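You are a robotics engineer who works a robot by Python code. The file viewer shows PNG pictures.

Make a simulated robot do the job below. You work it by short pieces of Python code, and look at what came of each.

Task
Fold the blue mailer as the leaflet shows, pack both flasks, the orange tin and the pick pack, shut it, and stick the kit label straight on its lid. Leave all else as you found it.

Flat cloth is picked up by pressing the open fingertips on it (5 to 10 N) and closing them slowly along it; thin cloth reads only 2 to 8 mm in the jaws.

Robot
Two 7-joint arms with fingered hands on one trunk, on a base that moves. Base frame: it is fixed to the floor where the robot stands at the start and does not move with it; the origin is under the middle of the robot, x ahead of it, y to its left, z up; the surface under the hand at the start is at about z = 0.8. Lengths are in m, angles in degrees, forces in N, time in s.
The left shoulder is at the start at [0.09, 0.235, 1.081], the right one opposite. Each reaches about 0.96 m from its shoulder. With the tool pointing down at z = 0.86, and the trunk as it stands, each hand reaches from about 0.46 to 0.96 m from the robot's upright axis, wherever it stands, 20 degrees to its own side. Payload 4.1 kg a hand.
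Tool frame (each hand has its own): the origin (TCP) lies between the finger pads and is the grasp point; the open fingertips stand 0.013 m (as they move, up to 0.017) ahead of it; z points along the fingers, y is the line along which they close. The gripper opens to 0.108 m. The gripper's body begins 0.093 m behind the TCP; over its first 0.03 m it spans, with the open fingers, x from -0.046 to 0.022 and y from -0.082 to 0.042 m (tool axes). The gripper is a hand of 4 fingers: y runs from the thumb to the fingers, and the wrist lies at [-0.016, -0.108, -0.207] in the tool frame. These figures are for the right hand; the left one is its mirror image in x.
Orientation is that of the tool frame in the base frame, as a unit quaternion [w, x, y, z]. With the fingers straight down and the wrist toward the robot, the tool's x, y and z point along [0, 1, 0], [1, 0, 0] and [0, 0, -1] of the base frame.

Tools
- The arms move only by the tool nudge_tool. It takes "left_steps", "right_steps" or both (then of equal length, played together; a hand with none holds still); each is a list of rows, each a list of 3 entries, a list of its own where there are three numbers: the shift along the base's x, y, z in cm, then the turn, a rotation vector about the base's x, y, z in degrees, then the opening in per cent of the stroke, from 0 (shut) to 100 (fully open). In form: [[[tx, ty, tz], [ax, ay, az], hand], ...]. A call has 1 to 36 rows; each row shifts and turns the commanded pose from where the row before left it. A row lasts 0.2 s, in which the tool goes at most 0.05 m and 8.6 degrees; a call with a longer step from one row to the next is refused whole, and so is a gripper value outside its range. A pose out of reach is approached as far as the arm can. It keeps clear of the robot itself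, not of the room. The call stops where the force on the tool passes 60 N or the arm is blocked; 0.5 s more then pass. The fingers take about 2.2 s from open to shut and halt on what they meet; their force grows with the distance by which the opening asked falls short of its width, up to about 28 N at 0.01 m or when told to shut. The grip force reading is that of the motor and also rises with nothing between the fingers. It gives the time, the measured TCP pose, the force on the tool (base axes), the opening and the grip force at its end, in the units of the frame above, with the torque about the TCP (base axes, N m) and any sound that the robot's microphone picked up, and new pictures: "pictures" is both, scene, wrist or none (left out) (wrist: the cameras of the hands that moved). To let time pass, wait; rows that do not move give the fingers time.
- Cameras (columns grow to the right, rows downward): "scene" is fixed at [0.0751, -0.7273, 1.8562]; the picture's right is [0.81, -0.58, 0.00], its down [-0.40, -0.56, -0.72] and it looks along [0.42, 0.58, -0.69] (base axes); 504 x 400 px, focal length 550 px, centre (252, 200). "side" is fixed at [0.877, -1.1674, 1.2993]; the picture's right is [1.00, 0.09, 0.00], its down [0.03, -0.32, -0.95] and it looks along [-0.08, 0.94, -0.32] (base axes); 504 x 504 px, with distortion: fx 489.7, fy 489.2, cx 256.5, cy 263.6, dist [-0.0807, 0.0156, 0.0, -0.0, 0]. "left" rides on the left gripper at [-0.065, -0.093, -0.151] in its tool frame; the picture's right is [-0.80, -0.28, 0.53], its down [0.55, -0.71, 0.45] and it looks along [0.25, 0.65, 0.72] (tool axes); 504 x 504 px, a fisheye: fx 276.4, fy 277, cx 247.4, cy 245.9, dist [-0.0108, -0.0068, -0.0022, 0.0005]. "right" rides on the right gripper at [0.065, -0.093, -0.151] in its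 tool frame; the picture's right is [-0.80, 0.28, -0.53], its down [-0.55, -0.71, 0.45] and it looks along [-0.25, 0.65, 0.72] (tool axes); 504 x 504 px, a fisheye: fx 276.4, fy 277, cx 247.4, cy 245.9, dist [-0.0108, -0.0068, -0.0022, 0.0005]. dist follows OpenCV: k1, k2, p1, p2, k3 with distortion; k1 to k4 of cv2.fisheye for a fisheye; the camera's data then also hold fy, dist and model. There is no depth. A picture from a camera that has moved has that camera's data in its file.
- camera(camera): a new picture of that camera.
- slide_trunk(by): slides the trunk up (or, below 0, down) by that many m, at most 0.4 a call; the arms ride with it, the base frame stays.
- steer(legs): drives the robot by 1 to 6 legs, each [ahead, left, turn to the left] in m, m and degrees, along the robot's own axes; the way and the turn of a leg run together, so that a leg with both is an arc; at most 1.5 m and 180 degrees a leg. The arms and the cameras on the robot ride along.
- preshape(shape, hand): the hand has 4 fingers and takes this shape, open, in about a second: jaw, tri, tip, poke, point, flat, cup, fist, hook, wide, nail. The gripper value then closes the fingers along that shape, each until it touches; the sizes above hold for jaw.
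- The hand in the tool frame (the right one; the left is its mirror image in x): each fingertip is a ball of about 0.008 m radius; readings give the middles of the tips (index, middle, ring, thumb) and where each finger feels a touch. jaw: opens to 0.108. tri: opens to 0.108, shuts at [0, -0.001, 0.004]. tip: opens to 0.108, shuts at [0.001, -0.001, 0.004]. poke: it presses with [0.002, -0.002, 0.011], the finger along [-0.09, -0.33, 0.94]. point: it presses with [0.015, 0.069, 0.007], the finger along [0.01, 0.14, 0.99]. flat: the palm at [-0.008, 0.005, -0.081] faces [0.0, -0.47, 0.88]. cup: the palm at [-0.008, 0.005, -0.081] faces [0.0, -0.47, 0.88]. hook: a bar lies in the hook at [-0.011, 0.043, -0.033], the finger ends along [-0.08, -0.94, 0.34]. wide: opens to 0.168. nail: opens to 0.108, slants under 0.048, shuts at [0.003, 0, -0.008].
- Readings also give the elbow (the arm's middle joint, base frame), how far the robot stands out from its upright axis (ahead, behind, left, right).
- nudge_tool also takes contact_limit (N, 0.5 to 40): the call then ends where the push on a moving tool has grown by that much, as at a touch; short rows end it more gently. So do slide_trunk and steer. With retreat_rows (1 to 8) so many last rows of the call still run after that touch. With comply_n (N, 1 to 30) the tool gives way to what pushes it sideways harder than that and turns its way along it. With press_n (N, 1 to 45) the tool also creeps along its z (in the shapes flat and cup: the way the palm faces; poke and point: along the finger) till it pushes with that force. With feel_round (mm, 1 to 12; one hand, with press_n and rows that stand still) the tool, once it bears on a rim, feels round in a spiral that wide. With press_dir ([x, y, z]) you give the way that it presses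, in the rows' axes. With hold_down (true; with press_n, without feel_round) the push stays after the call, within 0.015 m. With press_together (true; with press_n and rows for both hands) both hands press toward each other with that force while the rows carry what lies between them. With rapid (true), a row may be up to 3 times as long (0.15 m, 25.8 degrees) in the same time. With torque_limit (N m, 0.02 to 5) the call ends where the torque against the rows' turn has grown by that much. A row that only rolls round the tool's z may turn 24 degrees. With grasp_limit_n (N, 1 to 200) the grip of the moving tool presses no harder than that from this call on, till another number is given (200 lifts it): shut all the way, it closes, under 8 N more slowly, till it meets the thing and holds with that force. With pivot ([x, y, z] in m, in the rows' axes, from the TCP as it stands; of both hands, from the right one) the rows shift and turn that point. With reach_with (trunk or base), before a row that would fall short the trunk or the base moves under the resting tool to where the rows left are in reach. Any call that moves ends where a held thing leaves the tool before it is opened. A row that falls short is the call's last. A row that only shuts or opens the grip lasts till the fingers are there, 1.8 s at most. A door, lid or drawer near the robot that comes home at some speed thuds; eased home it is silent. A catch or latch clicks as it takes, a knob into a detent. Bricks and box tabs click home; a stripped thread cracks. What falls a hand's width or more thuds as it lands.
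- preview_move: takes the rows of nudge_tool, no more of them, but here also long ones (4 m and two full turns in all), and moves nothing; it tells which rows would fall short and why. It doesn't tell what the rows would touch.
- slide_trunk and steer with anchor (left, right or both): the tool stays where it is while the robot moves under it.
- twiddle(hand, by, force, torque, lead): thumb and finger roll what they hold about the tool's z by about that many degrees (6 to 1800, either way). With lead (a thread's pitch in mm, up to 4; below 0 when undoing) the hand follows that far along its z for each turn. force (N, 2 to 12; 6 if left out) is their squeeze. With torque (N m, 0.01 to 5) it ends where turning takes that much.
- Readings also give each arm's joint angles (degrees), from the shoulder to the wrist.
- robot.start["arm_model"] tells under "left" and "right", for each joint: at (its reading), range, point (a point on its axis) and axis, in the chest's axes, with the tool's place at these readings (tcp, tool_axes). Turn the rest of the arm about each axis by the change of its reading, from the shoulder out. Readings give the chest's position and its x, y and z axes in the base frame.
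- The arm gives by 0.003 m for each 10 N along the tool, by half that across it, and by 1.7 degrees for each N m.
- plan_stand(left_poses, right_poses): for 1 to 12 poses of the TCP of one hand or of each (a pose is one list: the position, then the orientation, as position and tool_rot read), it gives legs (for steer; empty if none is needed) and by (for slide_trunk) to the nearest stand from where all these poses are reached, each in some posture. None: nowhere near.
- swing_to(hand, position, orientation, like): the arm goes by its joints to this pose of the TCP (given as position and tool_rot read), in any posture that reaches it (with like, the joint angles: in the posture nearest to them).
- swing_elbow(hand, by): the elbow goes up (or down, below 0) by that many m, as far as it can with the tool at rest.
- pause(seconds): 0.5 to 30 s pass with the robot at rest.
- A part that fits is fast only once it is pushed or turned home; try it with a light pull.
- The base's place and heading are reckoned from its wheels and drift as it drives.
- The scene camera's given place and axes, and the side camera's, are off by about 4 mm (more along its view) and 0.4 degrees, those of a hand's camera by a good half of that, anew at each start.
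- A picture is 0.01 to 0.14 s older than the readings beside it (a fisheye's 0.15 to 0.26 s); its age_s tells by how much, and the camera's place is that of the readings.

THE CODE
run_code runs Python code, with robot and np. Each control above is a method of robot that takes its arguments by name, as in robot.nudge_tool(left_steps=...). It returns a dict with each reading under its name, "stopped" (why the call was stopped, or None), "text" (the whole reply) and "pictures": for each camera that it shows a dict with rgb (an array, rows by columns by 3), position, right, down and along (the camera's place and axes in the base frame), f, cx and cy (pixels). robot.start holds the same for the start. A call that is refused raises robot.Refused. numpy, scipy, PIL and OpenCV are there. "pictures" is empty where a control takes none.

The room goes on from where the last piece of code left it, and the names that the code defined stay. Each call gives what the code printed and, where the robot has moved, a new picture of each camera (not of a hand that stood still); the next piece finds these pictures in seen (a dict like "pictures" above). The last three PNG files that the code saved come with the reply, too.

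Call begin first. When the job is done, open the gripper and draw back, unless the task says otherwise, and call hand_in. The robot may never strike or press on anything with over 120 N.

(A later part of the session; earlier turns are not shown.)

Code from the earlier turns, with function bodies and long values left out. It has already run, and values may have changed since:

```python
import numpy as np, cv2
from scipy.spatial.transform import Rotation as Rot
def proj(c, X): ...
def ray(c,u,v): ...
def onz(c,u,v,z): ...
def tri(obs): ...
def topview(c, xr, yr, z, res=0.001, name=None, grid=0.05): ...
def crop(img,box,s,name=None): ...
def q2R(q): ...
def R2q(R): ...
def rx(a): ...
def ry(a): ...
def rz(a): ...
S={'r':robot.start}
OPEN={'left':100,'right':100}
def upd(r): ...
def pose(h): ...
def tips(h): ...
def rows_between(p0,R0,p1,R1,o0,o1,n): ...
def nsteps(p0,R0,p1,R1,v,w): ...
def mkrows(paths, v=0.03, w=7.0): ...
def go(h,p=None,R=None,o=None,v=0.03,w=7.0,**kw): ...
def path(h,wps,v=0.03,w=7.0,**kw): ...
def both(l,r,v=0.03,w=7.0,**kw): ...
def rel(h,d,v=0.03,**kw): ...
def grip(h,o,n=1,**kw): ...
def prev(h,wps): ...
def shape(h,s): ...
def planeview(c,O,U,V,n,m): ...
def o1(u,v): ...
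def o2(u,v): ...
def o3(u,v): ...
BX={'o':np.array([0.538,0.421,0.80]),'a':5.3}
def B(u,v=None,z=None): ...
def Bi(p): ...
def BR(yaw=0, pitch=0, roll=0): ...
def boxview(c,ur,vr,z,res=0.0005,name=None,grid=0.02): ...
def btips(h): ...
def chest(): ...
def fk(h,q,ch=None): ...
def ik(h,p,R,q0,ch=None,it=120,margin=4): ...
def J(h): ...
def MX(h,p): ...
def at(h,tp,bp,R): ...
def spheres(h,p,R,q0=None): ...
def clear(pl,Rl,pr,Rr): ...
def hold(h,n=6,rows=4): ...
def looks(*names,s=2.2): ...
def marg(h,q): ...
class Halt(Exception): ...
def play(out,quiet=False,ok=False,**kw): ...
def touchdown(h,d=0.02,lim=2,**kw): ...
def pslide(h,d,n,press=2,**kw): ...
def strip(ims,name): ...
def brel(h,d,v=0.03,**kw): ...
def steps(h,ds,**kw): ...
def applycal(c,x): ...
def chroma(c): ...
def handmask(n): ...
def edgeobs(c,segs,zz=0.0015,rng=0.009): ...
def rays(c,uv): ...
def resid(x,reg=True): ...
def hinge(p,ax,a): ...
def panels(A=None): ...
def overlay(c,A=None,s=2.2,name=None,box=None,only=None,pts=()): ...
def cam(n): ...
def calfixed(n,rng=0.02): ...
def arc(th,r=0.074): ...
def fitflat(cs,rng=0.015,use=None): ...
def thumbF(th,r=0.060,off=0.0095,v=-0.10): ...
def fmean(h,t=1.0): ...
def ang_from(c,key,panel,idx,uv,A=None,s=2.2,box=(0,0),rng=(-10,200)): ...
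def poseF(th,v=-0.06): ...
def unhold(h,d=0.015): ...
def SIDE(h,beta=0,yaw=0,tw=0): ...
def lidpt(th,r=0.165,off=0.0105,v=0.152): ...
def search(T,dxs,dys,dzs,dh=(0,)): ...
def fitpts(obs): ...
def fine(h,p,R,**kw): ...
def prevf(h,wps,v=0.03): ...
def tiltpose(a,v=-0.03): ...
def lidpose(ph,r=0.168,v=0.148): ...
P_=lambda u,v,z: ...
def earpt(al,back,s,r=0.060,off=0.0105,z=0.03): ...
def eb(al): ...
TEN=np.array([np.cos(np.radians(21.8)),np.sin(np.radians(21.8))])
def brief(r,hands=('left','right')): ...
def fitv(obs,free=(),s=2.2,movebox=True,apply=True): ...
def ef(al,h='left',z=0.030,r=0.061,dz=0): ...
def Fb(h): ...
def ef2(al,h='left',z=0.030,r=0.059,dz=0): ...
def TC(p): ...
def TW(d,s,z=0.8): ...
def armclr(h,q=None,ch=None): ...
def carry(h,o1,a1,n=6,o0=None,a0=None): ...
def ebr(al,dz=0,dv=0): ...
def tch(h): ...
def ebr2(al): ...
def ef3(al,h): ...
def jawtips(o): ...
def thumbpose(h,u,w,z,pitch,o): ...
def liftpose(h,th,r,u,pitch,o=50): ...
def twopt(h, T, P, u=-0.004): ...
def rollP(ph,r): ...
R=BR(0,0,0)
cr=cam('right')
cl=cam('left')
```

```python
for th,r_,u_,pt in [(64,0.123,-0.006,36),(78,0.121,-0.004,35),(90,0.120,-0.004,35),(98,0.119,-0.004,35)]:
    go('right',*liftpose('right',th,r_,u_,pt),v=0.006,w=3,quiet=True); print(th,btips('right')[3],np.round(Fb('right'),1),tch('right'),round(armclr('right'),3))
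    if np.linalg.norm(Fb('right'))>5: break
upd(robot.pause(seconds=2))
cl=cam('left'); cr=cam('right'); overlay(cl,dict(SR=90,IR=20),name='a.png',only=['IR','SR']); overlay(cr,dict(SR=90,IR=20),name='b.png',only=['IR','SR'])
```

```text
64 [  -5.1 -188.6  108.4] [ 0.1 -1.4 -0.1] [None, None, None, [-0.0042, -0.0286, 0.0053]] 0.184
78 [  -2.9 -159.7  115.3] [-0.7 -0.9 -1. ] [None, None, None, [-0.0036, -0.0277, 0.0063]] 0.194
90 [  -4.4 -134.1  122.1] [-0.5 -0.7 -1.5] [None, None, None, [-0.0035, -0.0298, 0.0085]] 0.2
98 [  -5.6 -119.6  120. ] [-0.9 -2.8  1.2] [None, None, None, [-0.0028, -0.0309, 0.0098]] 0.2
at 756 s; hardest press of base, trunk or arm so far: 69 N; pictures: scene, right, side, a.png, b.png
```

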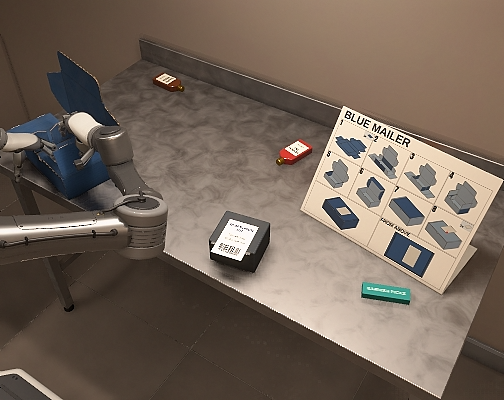

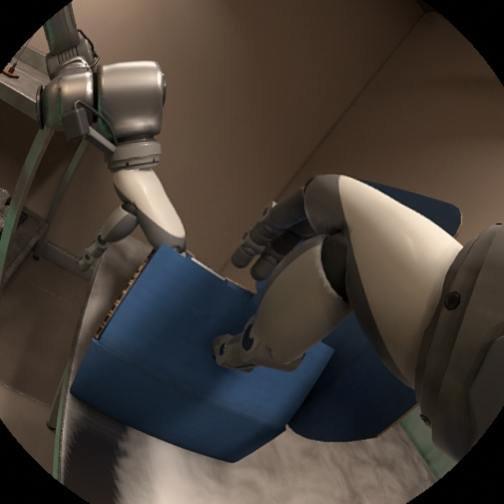

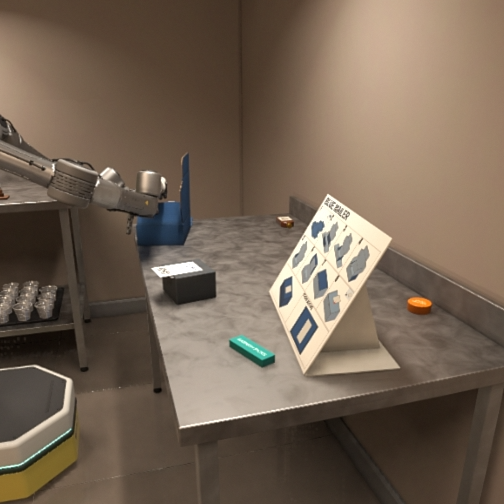

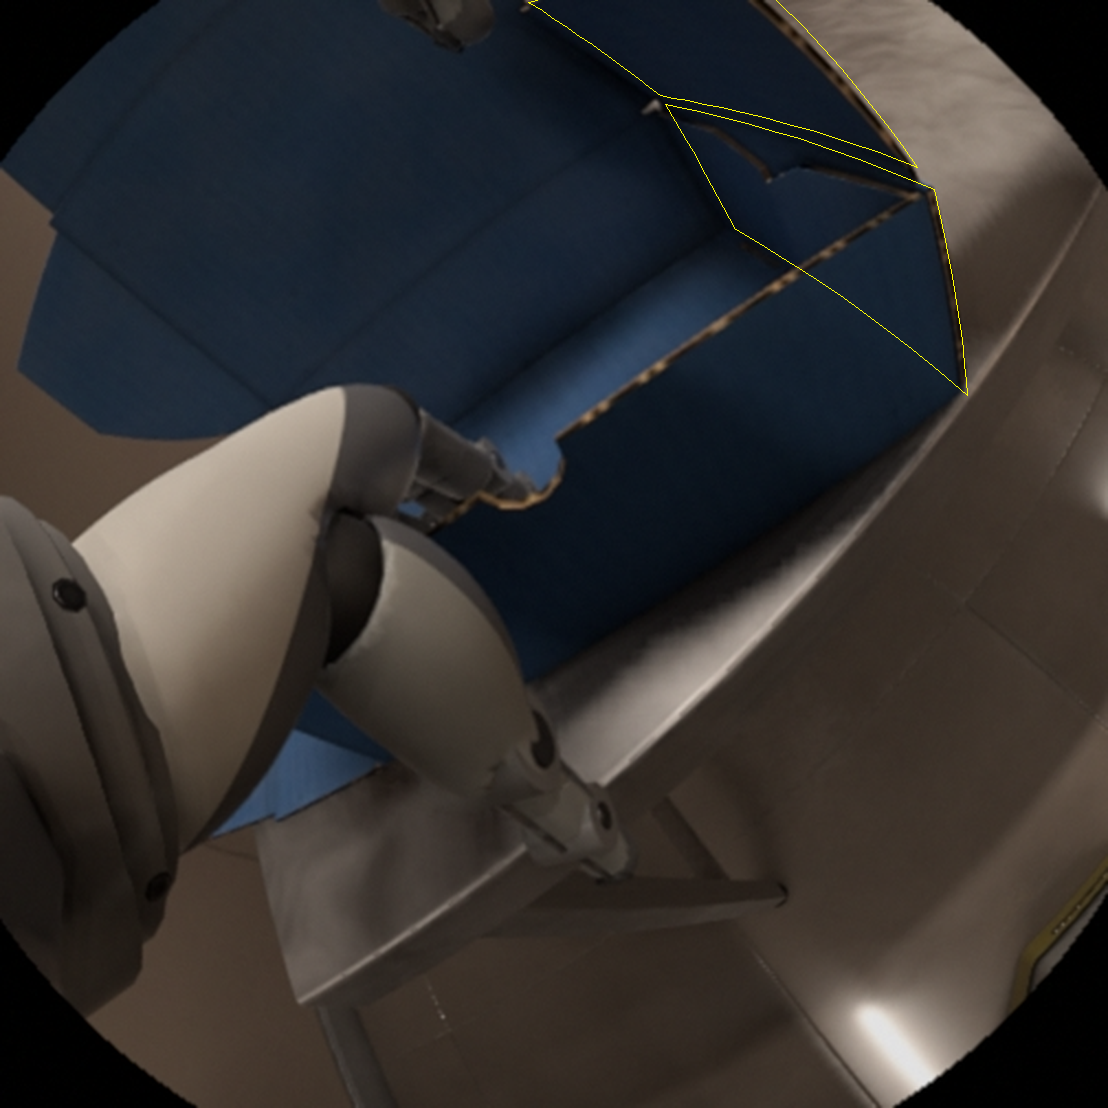

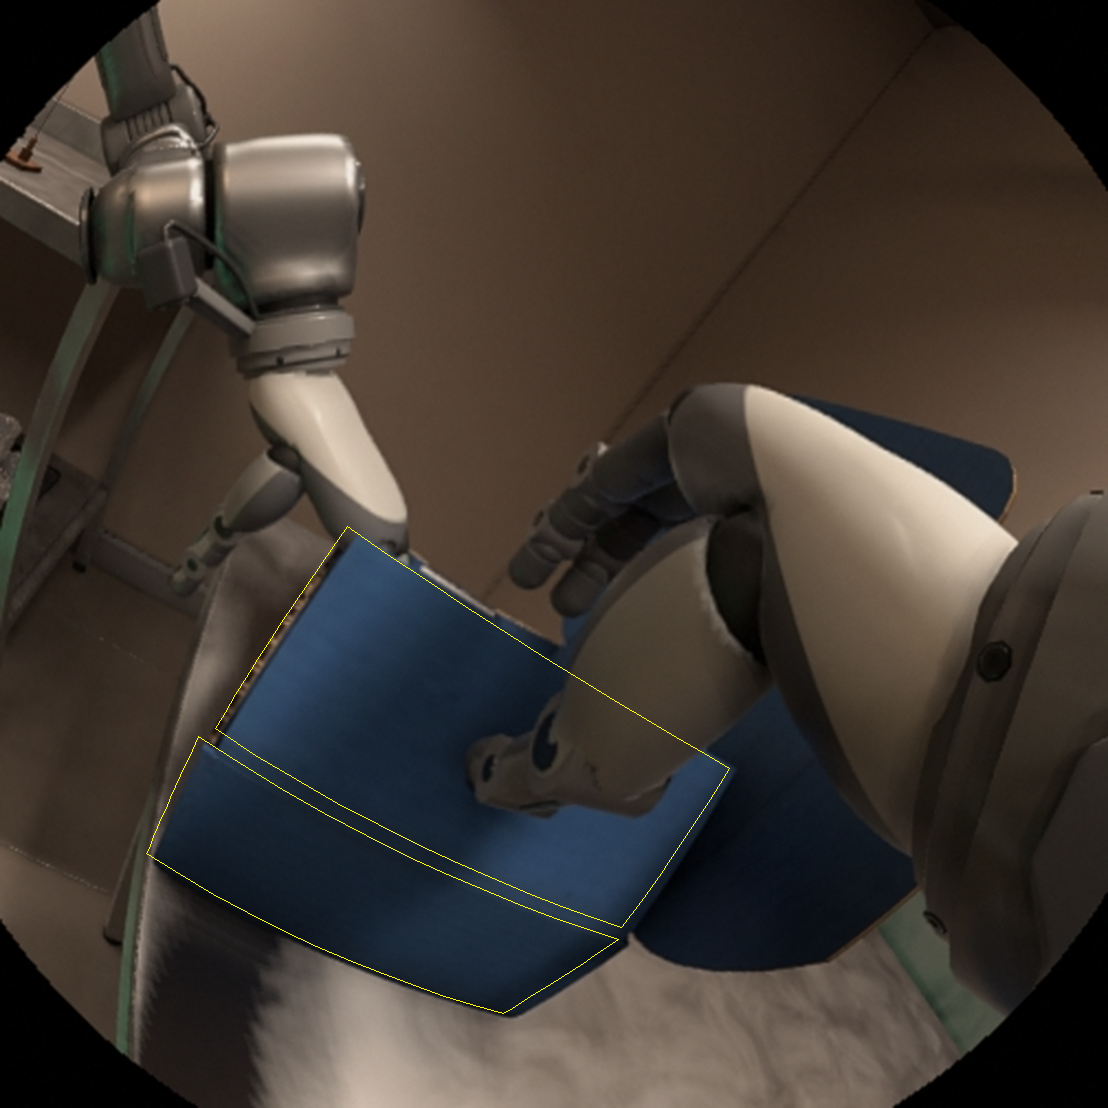

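```python
path('right',[thumbpose('right',-0.004,0.05,0.120,38,55),thumbpose('right',-0.004,0.12,0.122,42,65),thumbpose('right',-0.004,0.195,0.115,46,75)],v=0.012)
print(btips('right'),armclr('right'),TC(fk('right',J('right'))[2][5]))
cl=cam('left'); cr=cam('right'); overlay(cl,dict(SR=57,IR=0),name='a.png',only=['IR','SR']); overlay(cr,dict(SR=57,IR=0),name='b.png',only=['IR','SR'])
```

```text
t=760.5 | r box=[-8.0, -288.1, 151.1] F=[0.5, -0.2, -0.5] op=0.0833 g=0.1
    left_still pressing with: 24
    left_touch: [-, [0.0096, 0.0635, 0.0112], -, -]
    hardest press of base, trunk or arm so far: 69 N
    stops so far: 1
[[ -16.9 -252.2  183.2]
 [   1.9 -251.8  183.1]
 [  18.6 -254.5  186.2]
 [  -4.1 -319.8  114.2]] 0.16453586388184224 [-0.02245605 -0.26906044]
at 761 s; hardest press of base, trunk or arm so far: 69 N; pictures: scene, right, side, a.png, b.png
```

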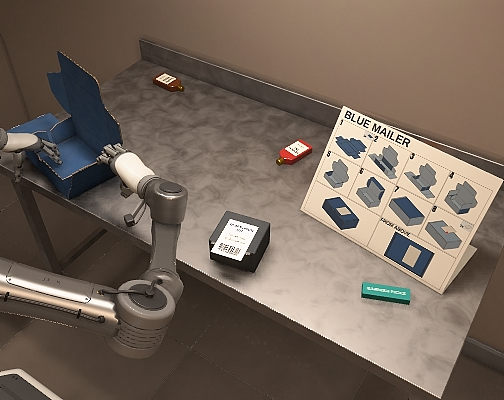

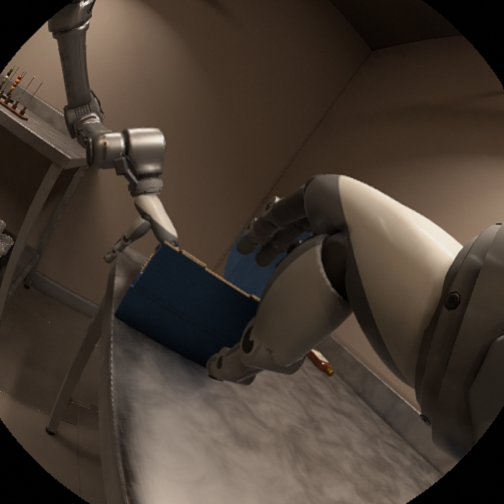

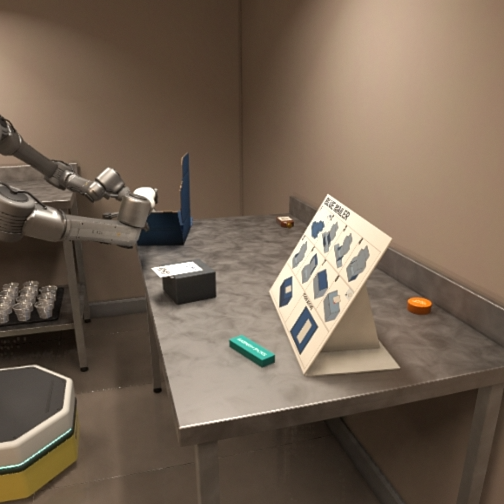

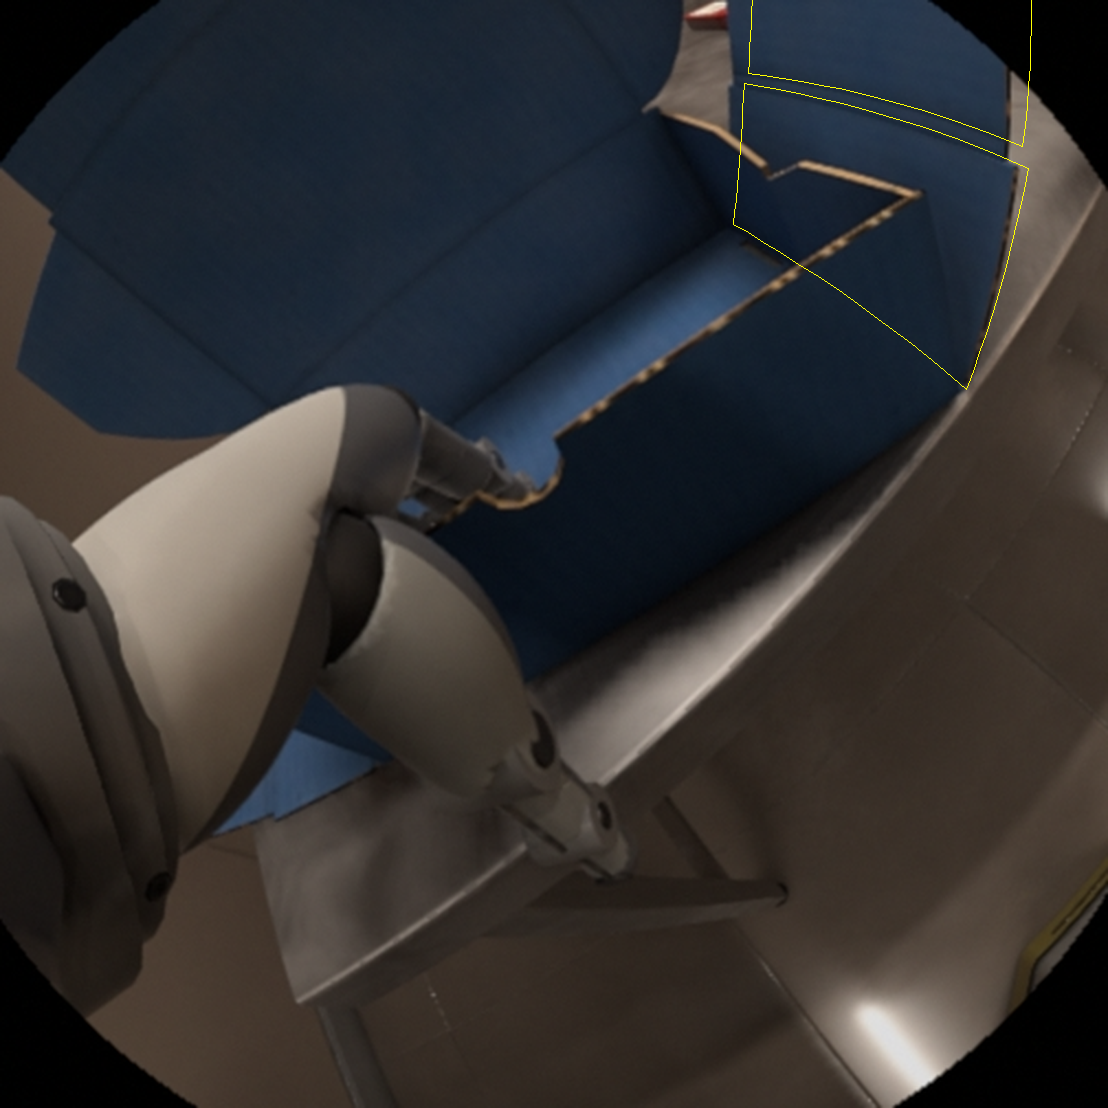

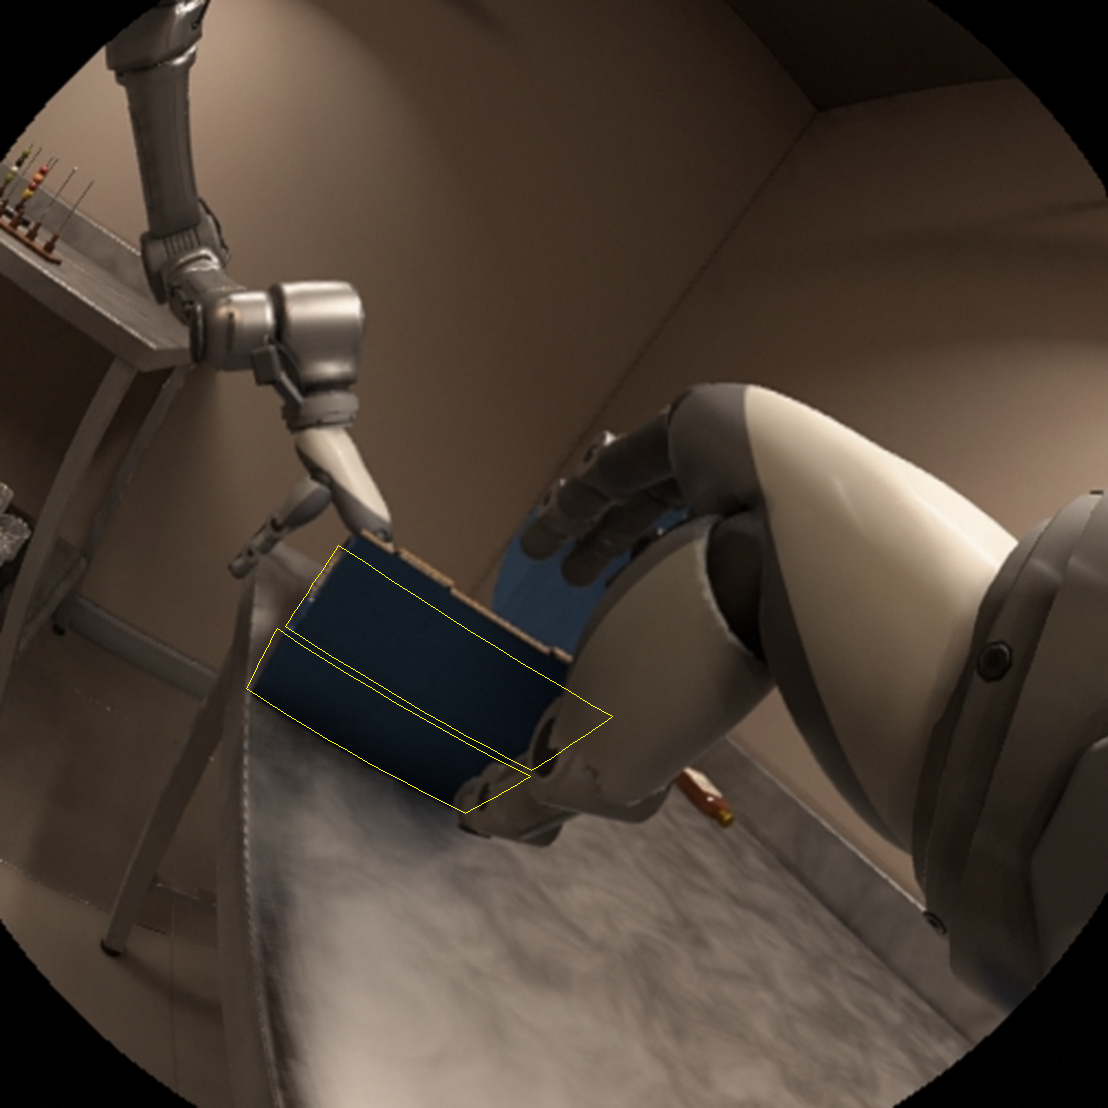

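```python
h='right'
def stepchk(h,wp,lab,lim=8,v=0.006,w=3):
    go(h,*wp,v=v,w=w,quiet=True); t=btips(h)
    print(lab,'ix',t[0],'th',t[3],np.round(Fb(h),1),'g',S['r'][h+'_grip_force'],tch(h),round(armclr(h),3))
    snd=[l for l in S['r']['text'].split('\n') if 'sound' in l or 'click' in l or 'heard' in l]
    if snd: print(snd)
    if np.linalg.norm(Fb(h))>lim or armclr(h)<0.012: raise Halt('check')
stepchk(h,twopt(h,(-0.165,0.05),(-0.098,0.119)),'A0',v=0.012)
stepchk(h,twopt(h,(-0.11,0.048),(-0.048,0.124)),'A1')
stepchk(h,twopt(h,(-0.06,0.047),(-0.005,0.128)),'A2')
stepchk(h,twopt(h,(-0.013,0.047),rollP(45,0.056)),45)
for ph,tz in [(60,0.046),(75,0.044),(90,0.042)]: stepchk(h,twopt(h,(-0.0115,tz),rollP(ph,0.056)),ph)
cl=cam('left'); cr=cam('right'); overlay(cl,dict(SR=90,IR=90),name='a.png',only=['IR','SR']); overlay(cr,dict(SR=90,IR=90),name='b.png',only=['IR','SR'])
```

```text
A0 ix [ -17.  -224.4  119.6] th [  -4.2 -292.    50.6] [-0.4 -0.7  0.2] g 0.1 None 0.101
A1 ix [ -19.5 -167.   121.3] th [  -4.9 -231.4   46.9] [0.2 0.1 0.6] g 0.0 [None, [-0.0099, 0.067, -0.0046], None, None] 0.083
A2 ix [ -17.5 -129.2  125.7] th [  -2.7 -186.2   45.5] [ 0.1 -1.6  0.7] g 0.0 [[0.0134, 0.0547, 0.0112], None, None, None] 0.061
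45 ix [-17.4 -88.8 133.5] th [  -2.8 -139.2   49.5] [-0.2 -1.   0.3] g 0.1 [None, [-0.0129, 0.0503, 0.0124], None, None] 0.051
60 ix [-20.1 -75.5 118. ] th [  -7.4 -133.9   43.7] [ 1.1 -0.6  1.7] g 0.0 [None, [-0.0092, 0.0494, 0.0129], None, None] 0.074
75 ix [-17.3 -67.6 105.3] th [  -3.7 -136.4   43.6] [-1.8 -0.7  2.4] g 0.1 [None, [-0.0107, 0.0445, 0.0132], None, None] 0.104
90 ix [-16.4 -64.7  89.4] th [  -3.1 -138.    40.3] [ 0.8 -0.4  2.3] g 0.0 [None, [-0.0074, 0.0444, 0.0127], None, None] 0.127
at 772 s; hardest press of base, trunk or arm so far: 69 N; pictures: scene, right, side, a.png, b.png
```

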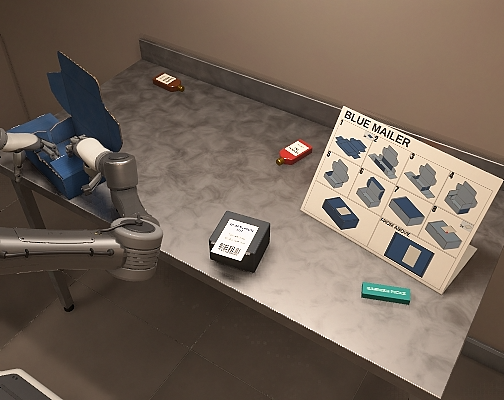

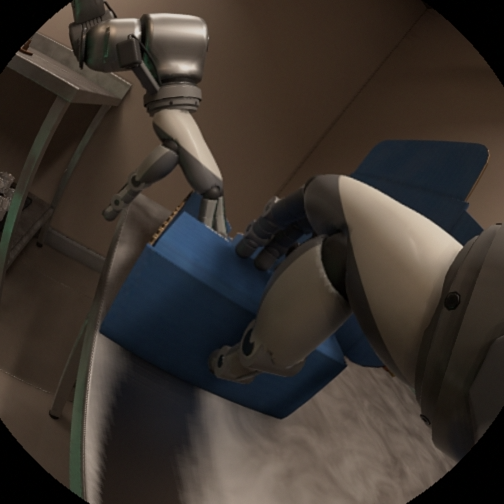

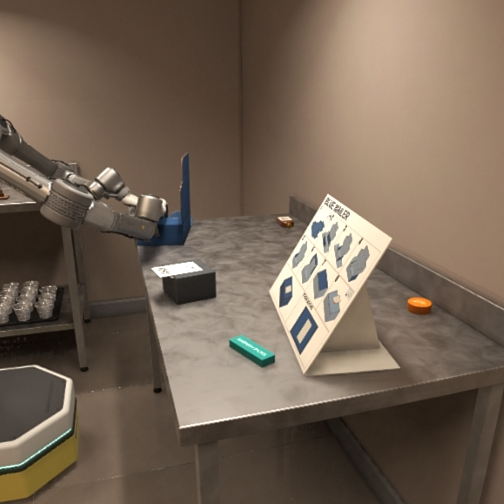

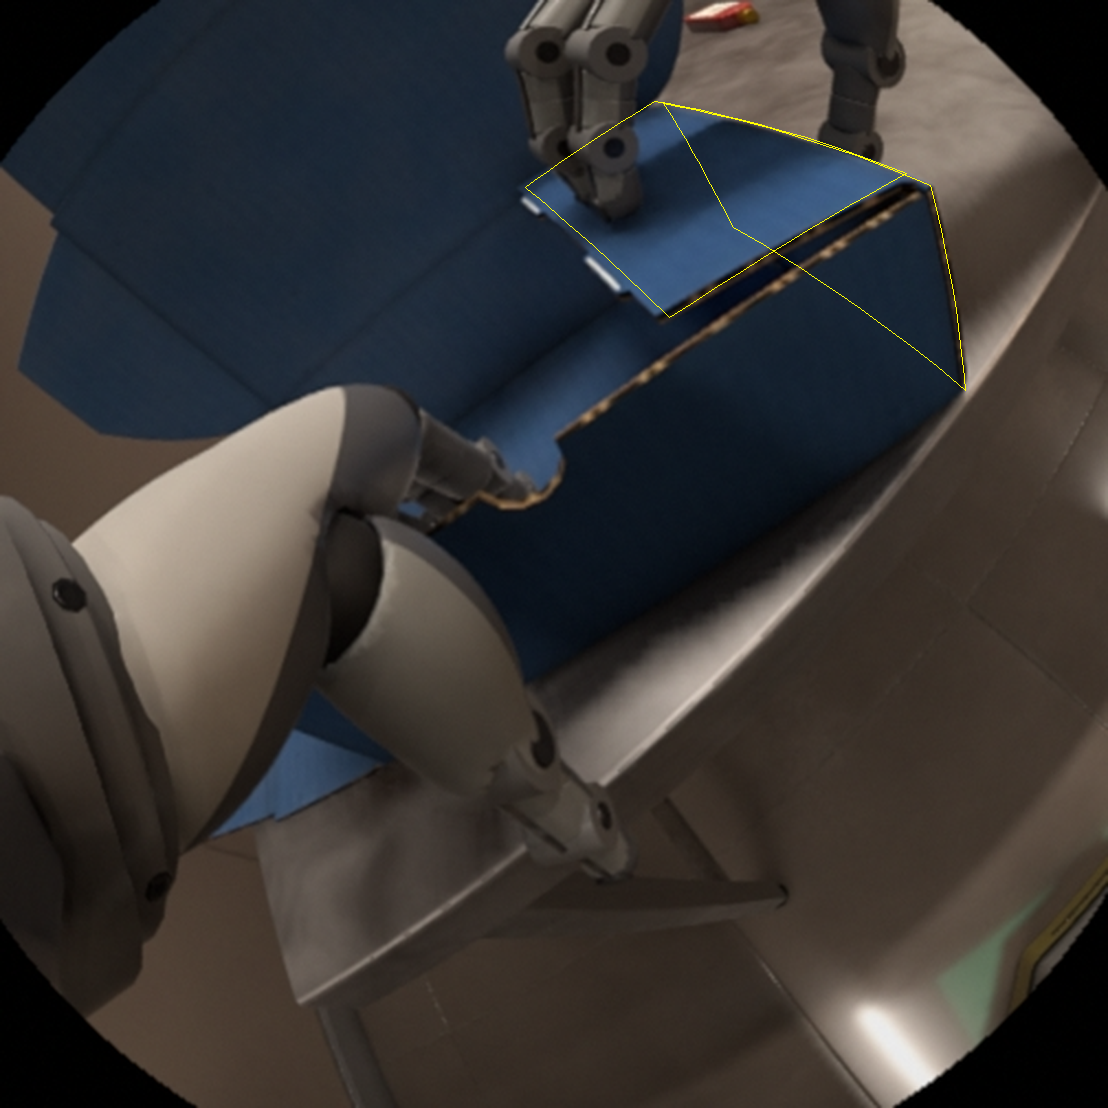

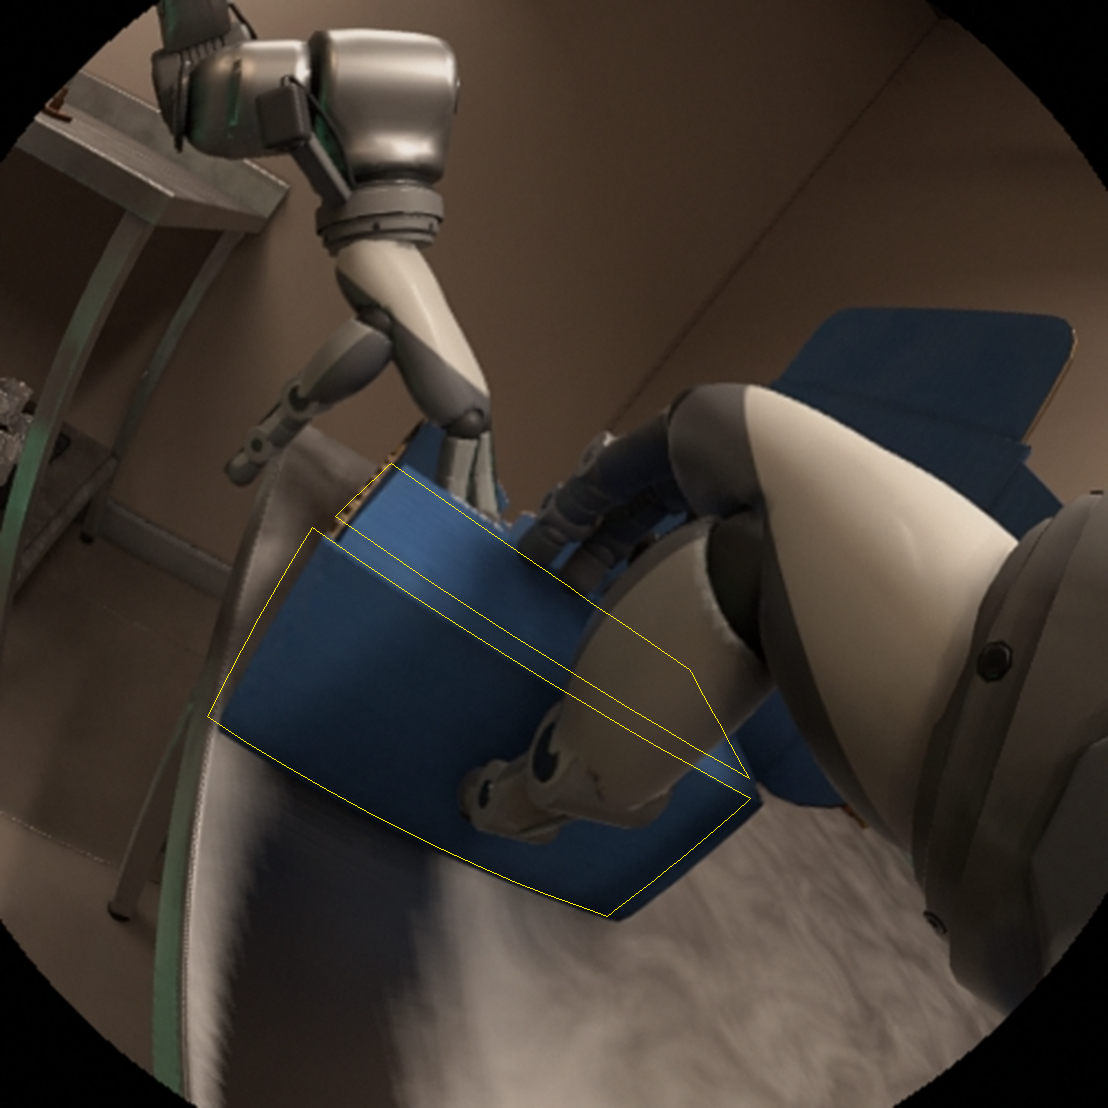

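```python
for ph,tz,r_ in [(105,0.040,0.056),(120,0.037,0.055),(135,0.034,0.054),(148,0.031,0.053),(160,0.029,0.052)]: stepchk(h,twopt(h,(-0.0105,tz),rollP(ph,r_)),ph)
cl=cam('left'); cr=cam('right'); overlay(cl,dict(SR=90,IR=160),name='a.png',only=['IR','SR']); overlay(cr,dict(SR=90,IR=160),name='b.png',only=['IR','SR'])
```

```text
105 ix [-16.1 -63.4  76.2] th [  -3.1 -133.5   42. ] [ 0.2 -3.3  1.3] g 2.9 [[0.0087, 0.0353, 0.0088], [-0.0088, 0.0385, 0.0132], None, [-0.0036, -0.0343, 0.0061]] 0.147
120 ix [-15.2 -67.1  59. ] th [  -3.  -133.9   36.6] [-0.1 -2.3  3.9] g 4.5 [[0.0088, 0.0309, 0.0083], [-0.0099, 0.0312, 0.0091], None, [-0.0029, -0.0298, 0.0058]] 0.16
135 ix [-16.2 -73.2  47. ] th [  -4.5 -135.1   33.2] [-0.  -2.8  2.7] g 5.6 [[0.0085, 0.0275, 0.0075], None, None, [-0.0033, -0.0261, 0.0042]] 0.169
148 ix [-16.  -81.7  39.1] th [  -5.2 -133.7   32.9] [-0.  -3.8  3.4] g 12.5 [[0.0083, 0.0209, 0.0071], None, None, [-0.0021, -0.0198, 0.0035]] 0.176
160 ix [-12.7 -97.2  33.1] th [  -4.1 -133.4   32.4] [ -3.  -10.3   7.4] g 14.0 [[0.0079, 0.0122, 0.0042], None, None, [-0.0001, -0.0127, 0.0017]] 0.18
Traceback (most recent call last):
  File "code117", line 1, in <module>
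    for ph,tz,r_ in [(105,0.040,0.056),(120,0.037,0.055),(135,0.034,0.054),(148,0.031,0.053),(160,0.029,0.052)]: stepchk(h,twopt(h,(-0.0105,tz),rollP(ph,r_)),ph)
                                                                                                                 ~~~~~~~^^^^^^^^^^^^^^^^^^^^^^^^^^^^^^^^^^^^^^^^^
  File "code116", line 7, in stepchk
    if np.linalg.norm(Fb(h))>lim or armclr(h)<0.012: raise Halt('check')
                                                     ^^^^^^^^^^^^^^^^^^^
Halt: check
at 777 s; hardest press of base, trunk or arm so far: 69 N; pictures: scene, right, side
```

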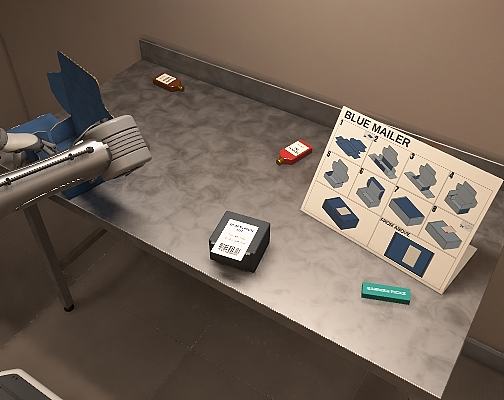

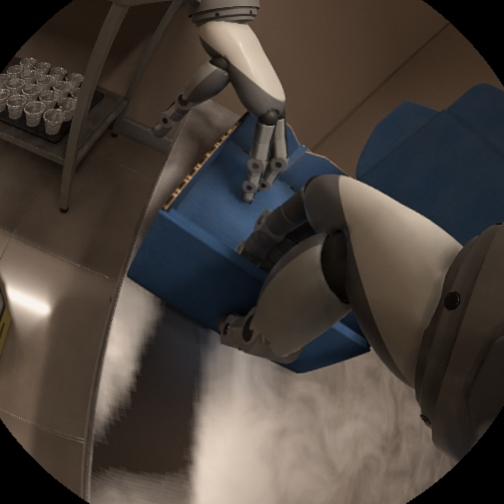

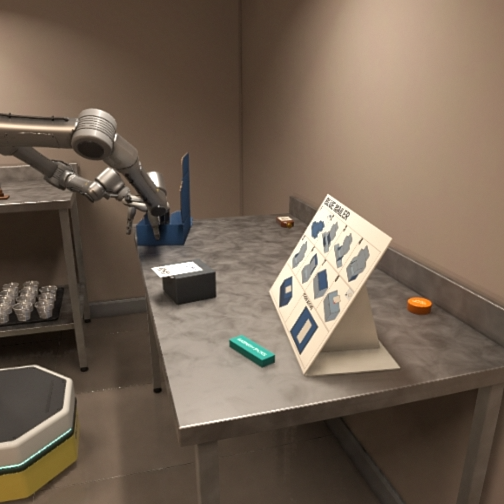

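```python
brel(h,[-0.0005,-0.002,0.001],v=0.001); print(btips(h))
cl=cam('left'); cr=cam('right'); overlay(cl,dict(SR=90,IR=160),name='a.png',only=['IR','SR']); overlay(cr,dict(SR=90,IR=160),name='b.png',only=['IR','SR','base'])
print(J('right'),np.round(Rot.from_matrix(BR(90,0,0).T@pose(h)[1]).as_rotvec(degrees=True),1))
```

```text
t=778.0 | r box=[-5.7, -116.0, 34.7] F=[0.1, -6.0, 2.7] op=0.0303 g=12.1
    left_still pressing with: 24
    left_touch: [-, [0.0097, 0.0645, 0.0117], -, -]
    right_touch: [[0.0081, 0.0125, 0.0053], -, -, [-0.0001, -0.0125, 0.0015]]
    hardest press of base, trunk or arm so far: 69 N
    stops so far: 1
[[ -14.7  -97.4   32.7]
 [   4.8  -95.5   33.5]
 [  21.3  -95.7   37. ]
 [  -5.7 -133.1   31.9]]
[  84.7   37.  -116.2   81.1  -17.7   14.   103.5] [-4.7 -0.2 -0.2]
at 778 s; hardest press of base, trunk or arm so far: 69 N; pictures: scene, side, a.png, b.png
```

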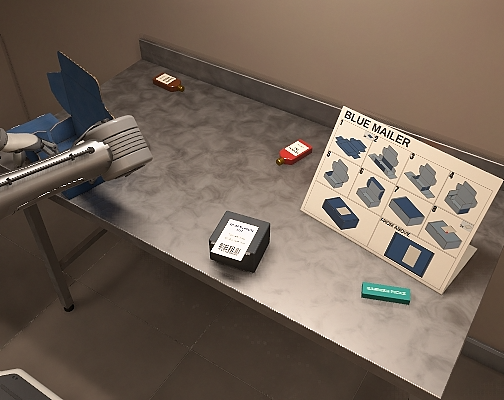

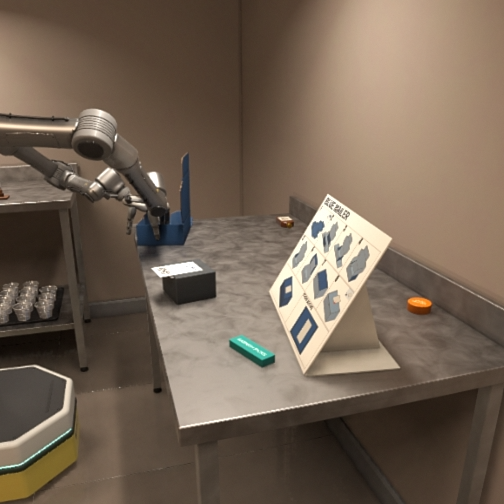

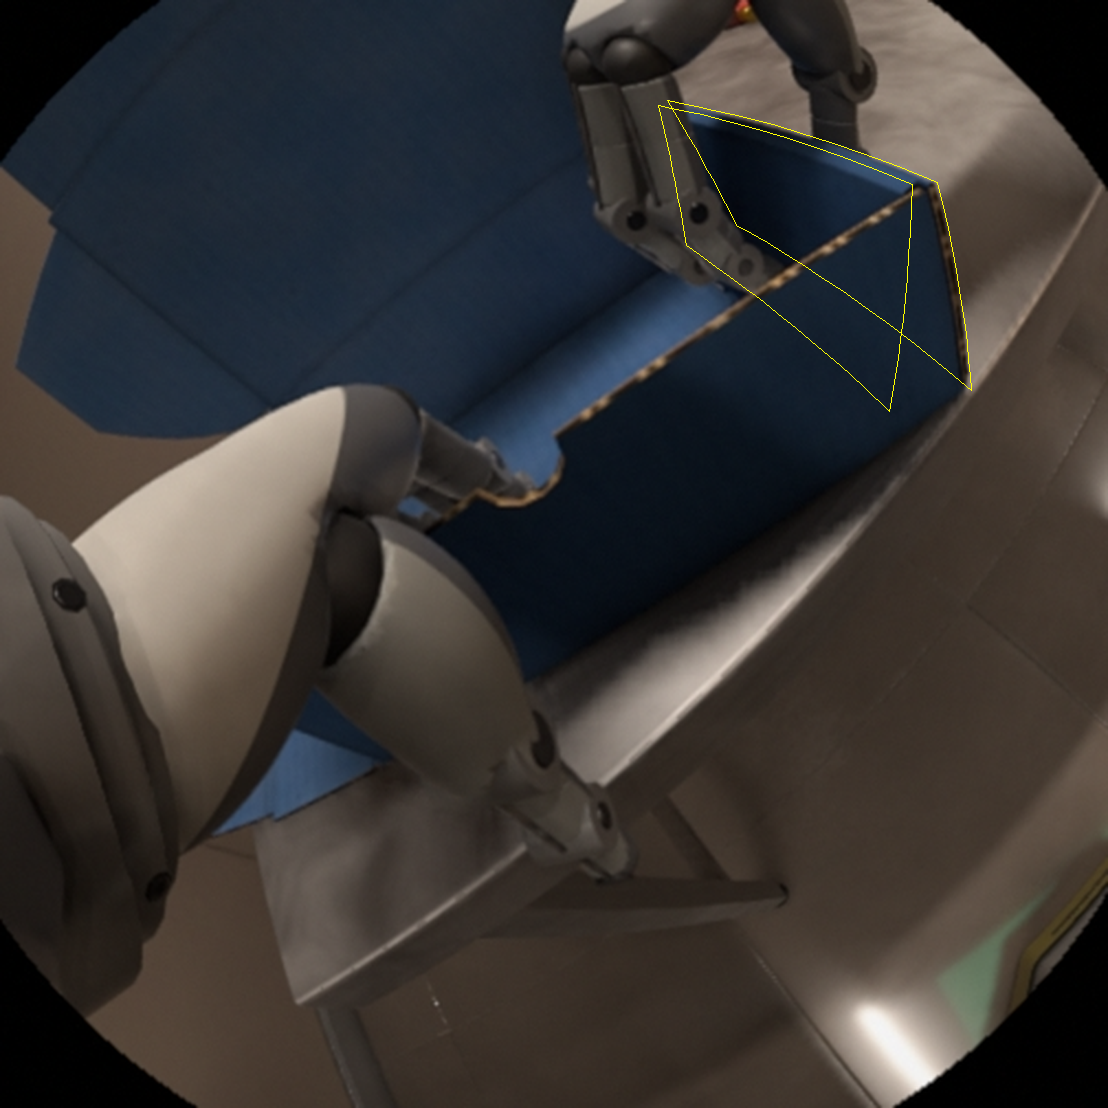

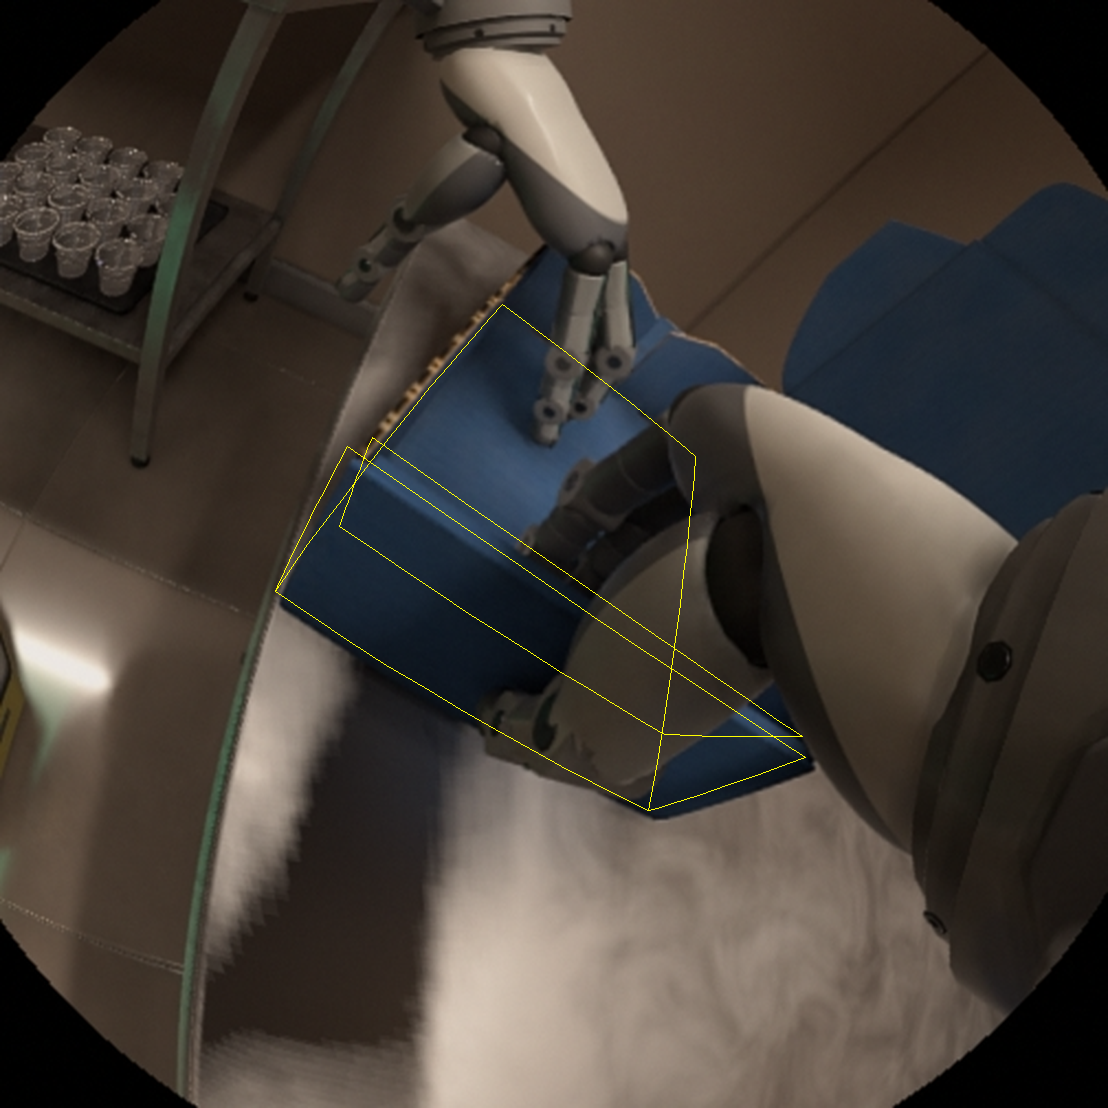

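```python
print(OPEN[h])
for o,dv in [(12,-0.0025),(6,-0.002),(0,-0.0015)]:
    r=go(h,pose(h)[0]+rz(BX['a'])@[0,dv,0],None,o,v=0.001,grasp_limit_n=28); print(btips(h).tolist())
r=grip(h,0,3); print(btips(h).tolist())
```

```text
25.465775481435337
t=779.2 | r box=[-5.2, -117.8, 34.9] F=[-0.7, -1.2, 2.3] op=0.0220 g=27.6
    left_still pressing with: 24
    left_touch: [-, [0.0079, 0.064, 0.0126], -, -]
    right_touch: [[0.0086, 0.0124, 0.0054], [-0.0086, 0.0123, 0.0035], [-0.0269, 0.0105, 0.0008], [0.0002, -0.0114, 0.0023]]
    hardest press of base, trunk or arm so far: 69 N
    stops so far: 1
[[-14.4, -101.6, 33.5], [5.0, -100.4, 33.5], [21.3, -100.5, 36.2], [-5.5, -133.2, 31.7]]
t=780.1 | r box=[-5.0, -118.2, 34.9] F=[0.5, -0.5, 1.1] op=0.0221 g=27.5
    left_still pressing with: 24
    left_touch: [-, [0.008, 0.0637, 0.0118], -, -]
    right_touch: [[0.0106, 0.0133, 0.004], [-0.0086, 0.0117, 0.0036], [-0.0275, 0.0122, 0.0013], [0.0006, -0.0112, 0.0021]]
    hardest press of base, trunk or arm so far: 69 N
    stops so far: 1
[[-15.5, -100.6, 33.4], [4.2, -99.6, 33.5], [21.5, -100.9, 36.3], [-5.2, -134.4, 32.2]]
t=781.0 | r box=[-4.3, -117.9, 35.5] F=[2.8, 2.2, 3.3] op=0.0219 g=28.2
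    left_still pressing with: 24
    left_touch: [-, [0.0089, 0.0632, 0.0117], -, -]
    right_touch: [[0.0099, 0.0118, 0.0042], [-0.0091, 0.0122, 0.0037], [-0.0261, 0.0122, 0.0002], [-0.0005, -0.0111, 0.0024]]
    hardest press of base, trunk or arm so far: 69 N
    stops so far: 1
[[-14.8, -100.3, 34.0], [5.2, -101.2, 34.2], [22.2, -100.6, 36.9], [-4.4, -134.1, 32.8]]
t=782.1 | r box=[-4.3, -118.1, 35.5] F=[2.0, 1.1, 3.1] op=0.0219 g=27.5
    left_mean force: [-2.15, 0.91, 24.56]
    left_still pressing with: 24
    left_touch: [-, [0.0095, 0.064, 0.0116], -, -]
    right_mean force: [1.85, 1.54, 2.48]
    right_touch: [[0.0092, 0.0119, 0.0031], [-0.0091, 0.0122, 0.0041], [-0.0279, 0.0127, 0.0012], [-0.001, -0.0097, 0.0027]]
    hardest press of base, trunk or arm so far: 69 N
    stops so far: 1
[[-14.8, -100.5, 34.0], [5.2, -101.4, 34.2], [22.2, -100.8, 36.9], [-4.5, -134.3, 32.8]]
at 782 s; hardest press of base, trunk or arm so far: 69 N; pictures: scene, right, side
```

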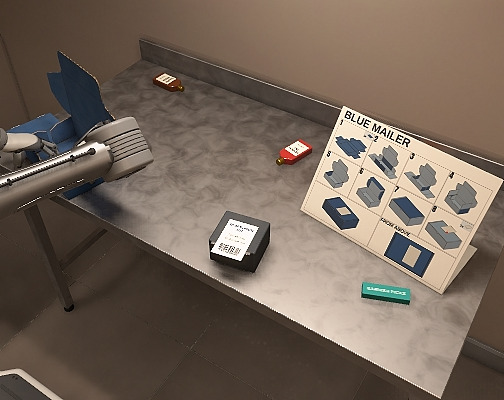

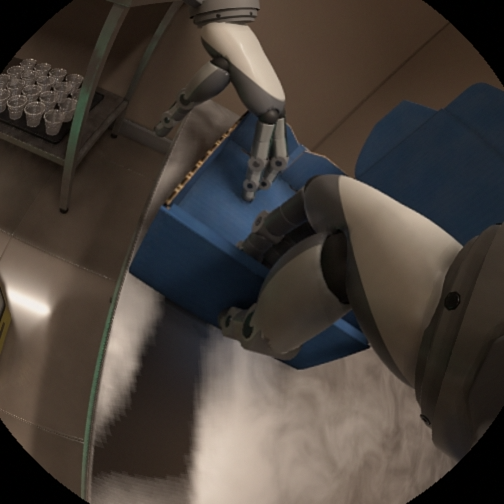

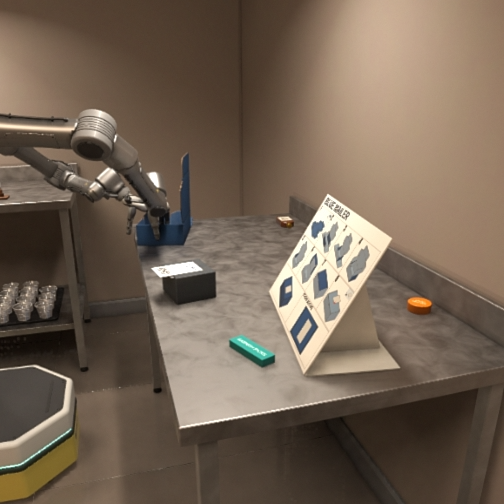

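```python
p,R=pose(h)
go(h,p+rz(BX['a'])@[0,0.003,0],None,33,v=0.001); print(btips(h).tolist())
go(h,B(-0.004,-0.1105,0.0165),BR(90,-1,0),36,v=0.003); print(btips(h).tolist())
go(h,B(-0.004,-0.115,0.0165),None,15,v=0.002); print(btips(h).tolist())
r=grip(h,0,2); print(btips(h).tolist())
```

```text
t=783.2 | r box=[-6.8, -117.5, 34.7] F=[0.2, 0.7, 1.6] op=0.0314 g=0.0
    left_still pressing with: 24
    left_touch: [-, [0.0096, 0.064, 0.0122], -, -]
    right_touch: [[0.0103, 0.0139, 0.0062], [-0.0087, 0.0135, 0.0052], -, [-0.0012, -0.0123, 0.0018]]
    hardest press of base, trunk or arm so far: 69 N
    stops so far: 1
[[-16.6, -96.4, 32.8], [2.3, -96.1, 33.6], [19.6, -96.3, 36.1], [-5.5, -137.4, 30.9]]
t=785.2 | r box=[-1.1, -109.7, 17.2] F=[-0.8, 0.6, 4.2] op=0.0384 g=0.1
    left_still pressing with: 24
    left_touch: [-, [0.0092, 0.0656, 0.0123], -, -]
    right_touch: [[0.0117, 0.0263, 0.0125], -, -, [-0.0018, -0.0186, 0.003]]
    hardest press of base, trunk or arm so far: 69 N
    stops so far: 1
[[-9.8, -85.0, 13.0], [9.5, -82.4, 12.1], [25.7, -81.9, 16.9], [1.7, -136.7, 14.2]]
t=786.5 | r box=[-3.0, -117.3, 15.3] F=[5.7, -6.7, 1.7] op=0.0230 g=23.3
    left_still pressing with: 24
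    left_touch: [-, [0.0089, 0.0629, 0.0127], -, -]
    right_touch: [[0.0092, 0.0118, 0.0051], [-0.0094, 0.0093, 0.0033], -, [0.0007, -0.0105, 0.0008]]
    hardest press of base, trunk or arm so far: 69 N
    stops so far: 1
[[-10.3, -102.2, 12.9], [7.4, -101.4, 12.5], [24.2, -100.2, 14.4], [-2.6, -133.2, 13.1]]
t=787.5 | r box=[-2.5, -119.6, 13.6] F=[5.1, -11.0, 0.5] op=0.0170 g=28.3
    left_mean force: [-2.81, 1.7, 25.1]
    left_still pressing with: 24
    left_touch: [-, [0.008, 0.0643, 0.0126], -, -]
    right_mean force: [6.6, -7.28, 0.94]
    right_touch: [[0.007, 0.0056, 0.0046], [-0.0106, 0.0058, 0.0021], -, [0.0003, -0.0074, 0.0014]]
    hardest press of base, trunk or arm so far: 69 N
    stops so far: 1
[[-11.2, -108.0, 11.4], [7.7, -107.2, 12.3], [23.6, -106.4, 13.8], [-2.5, -133.4, 12.1]]
at 788 s; hardest press of base, trunk or arm so far: 69 N; pictures: scene, right, side
```

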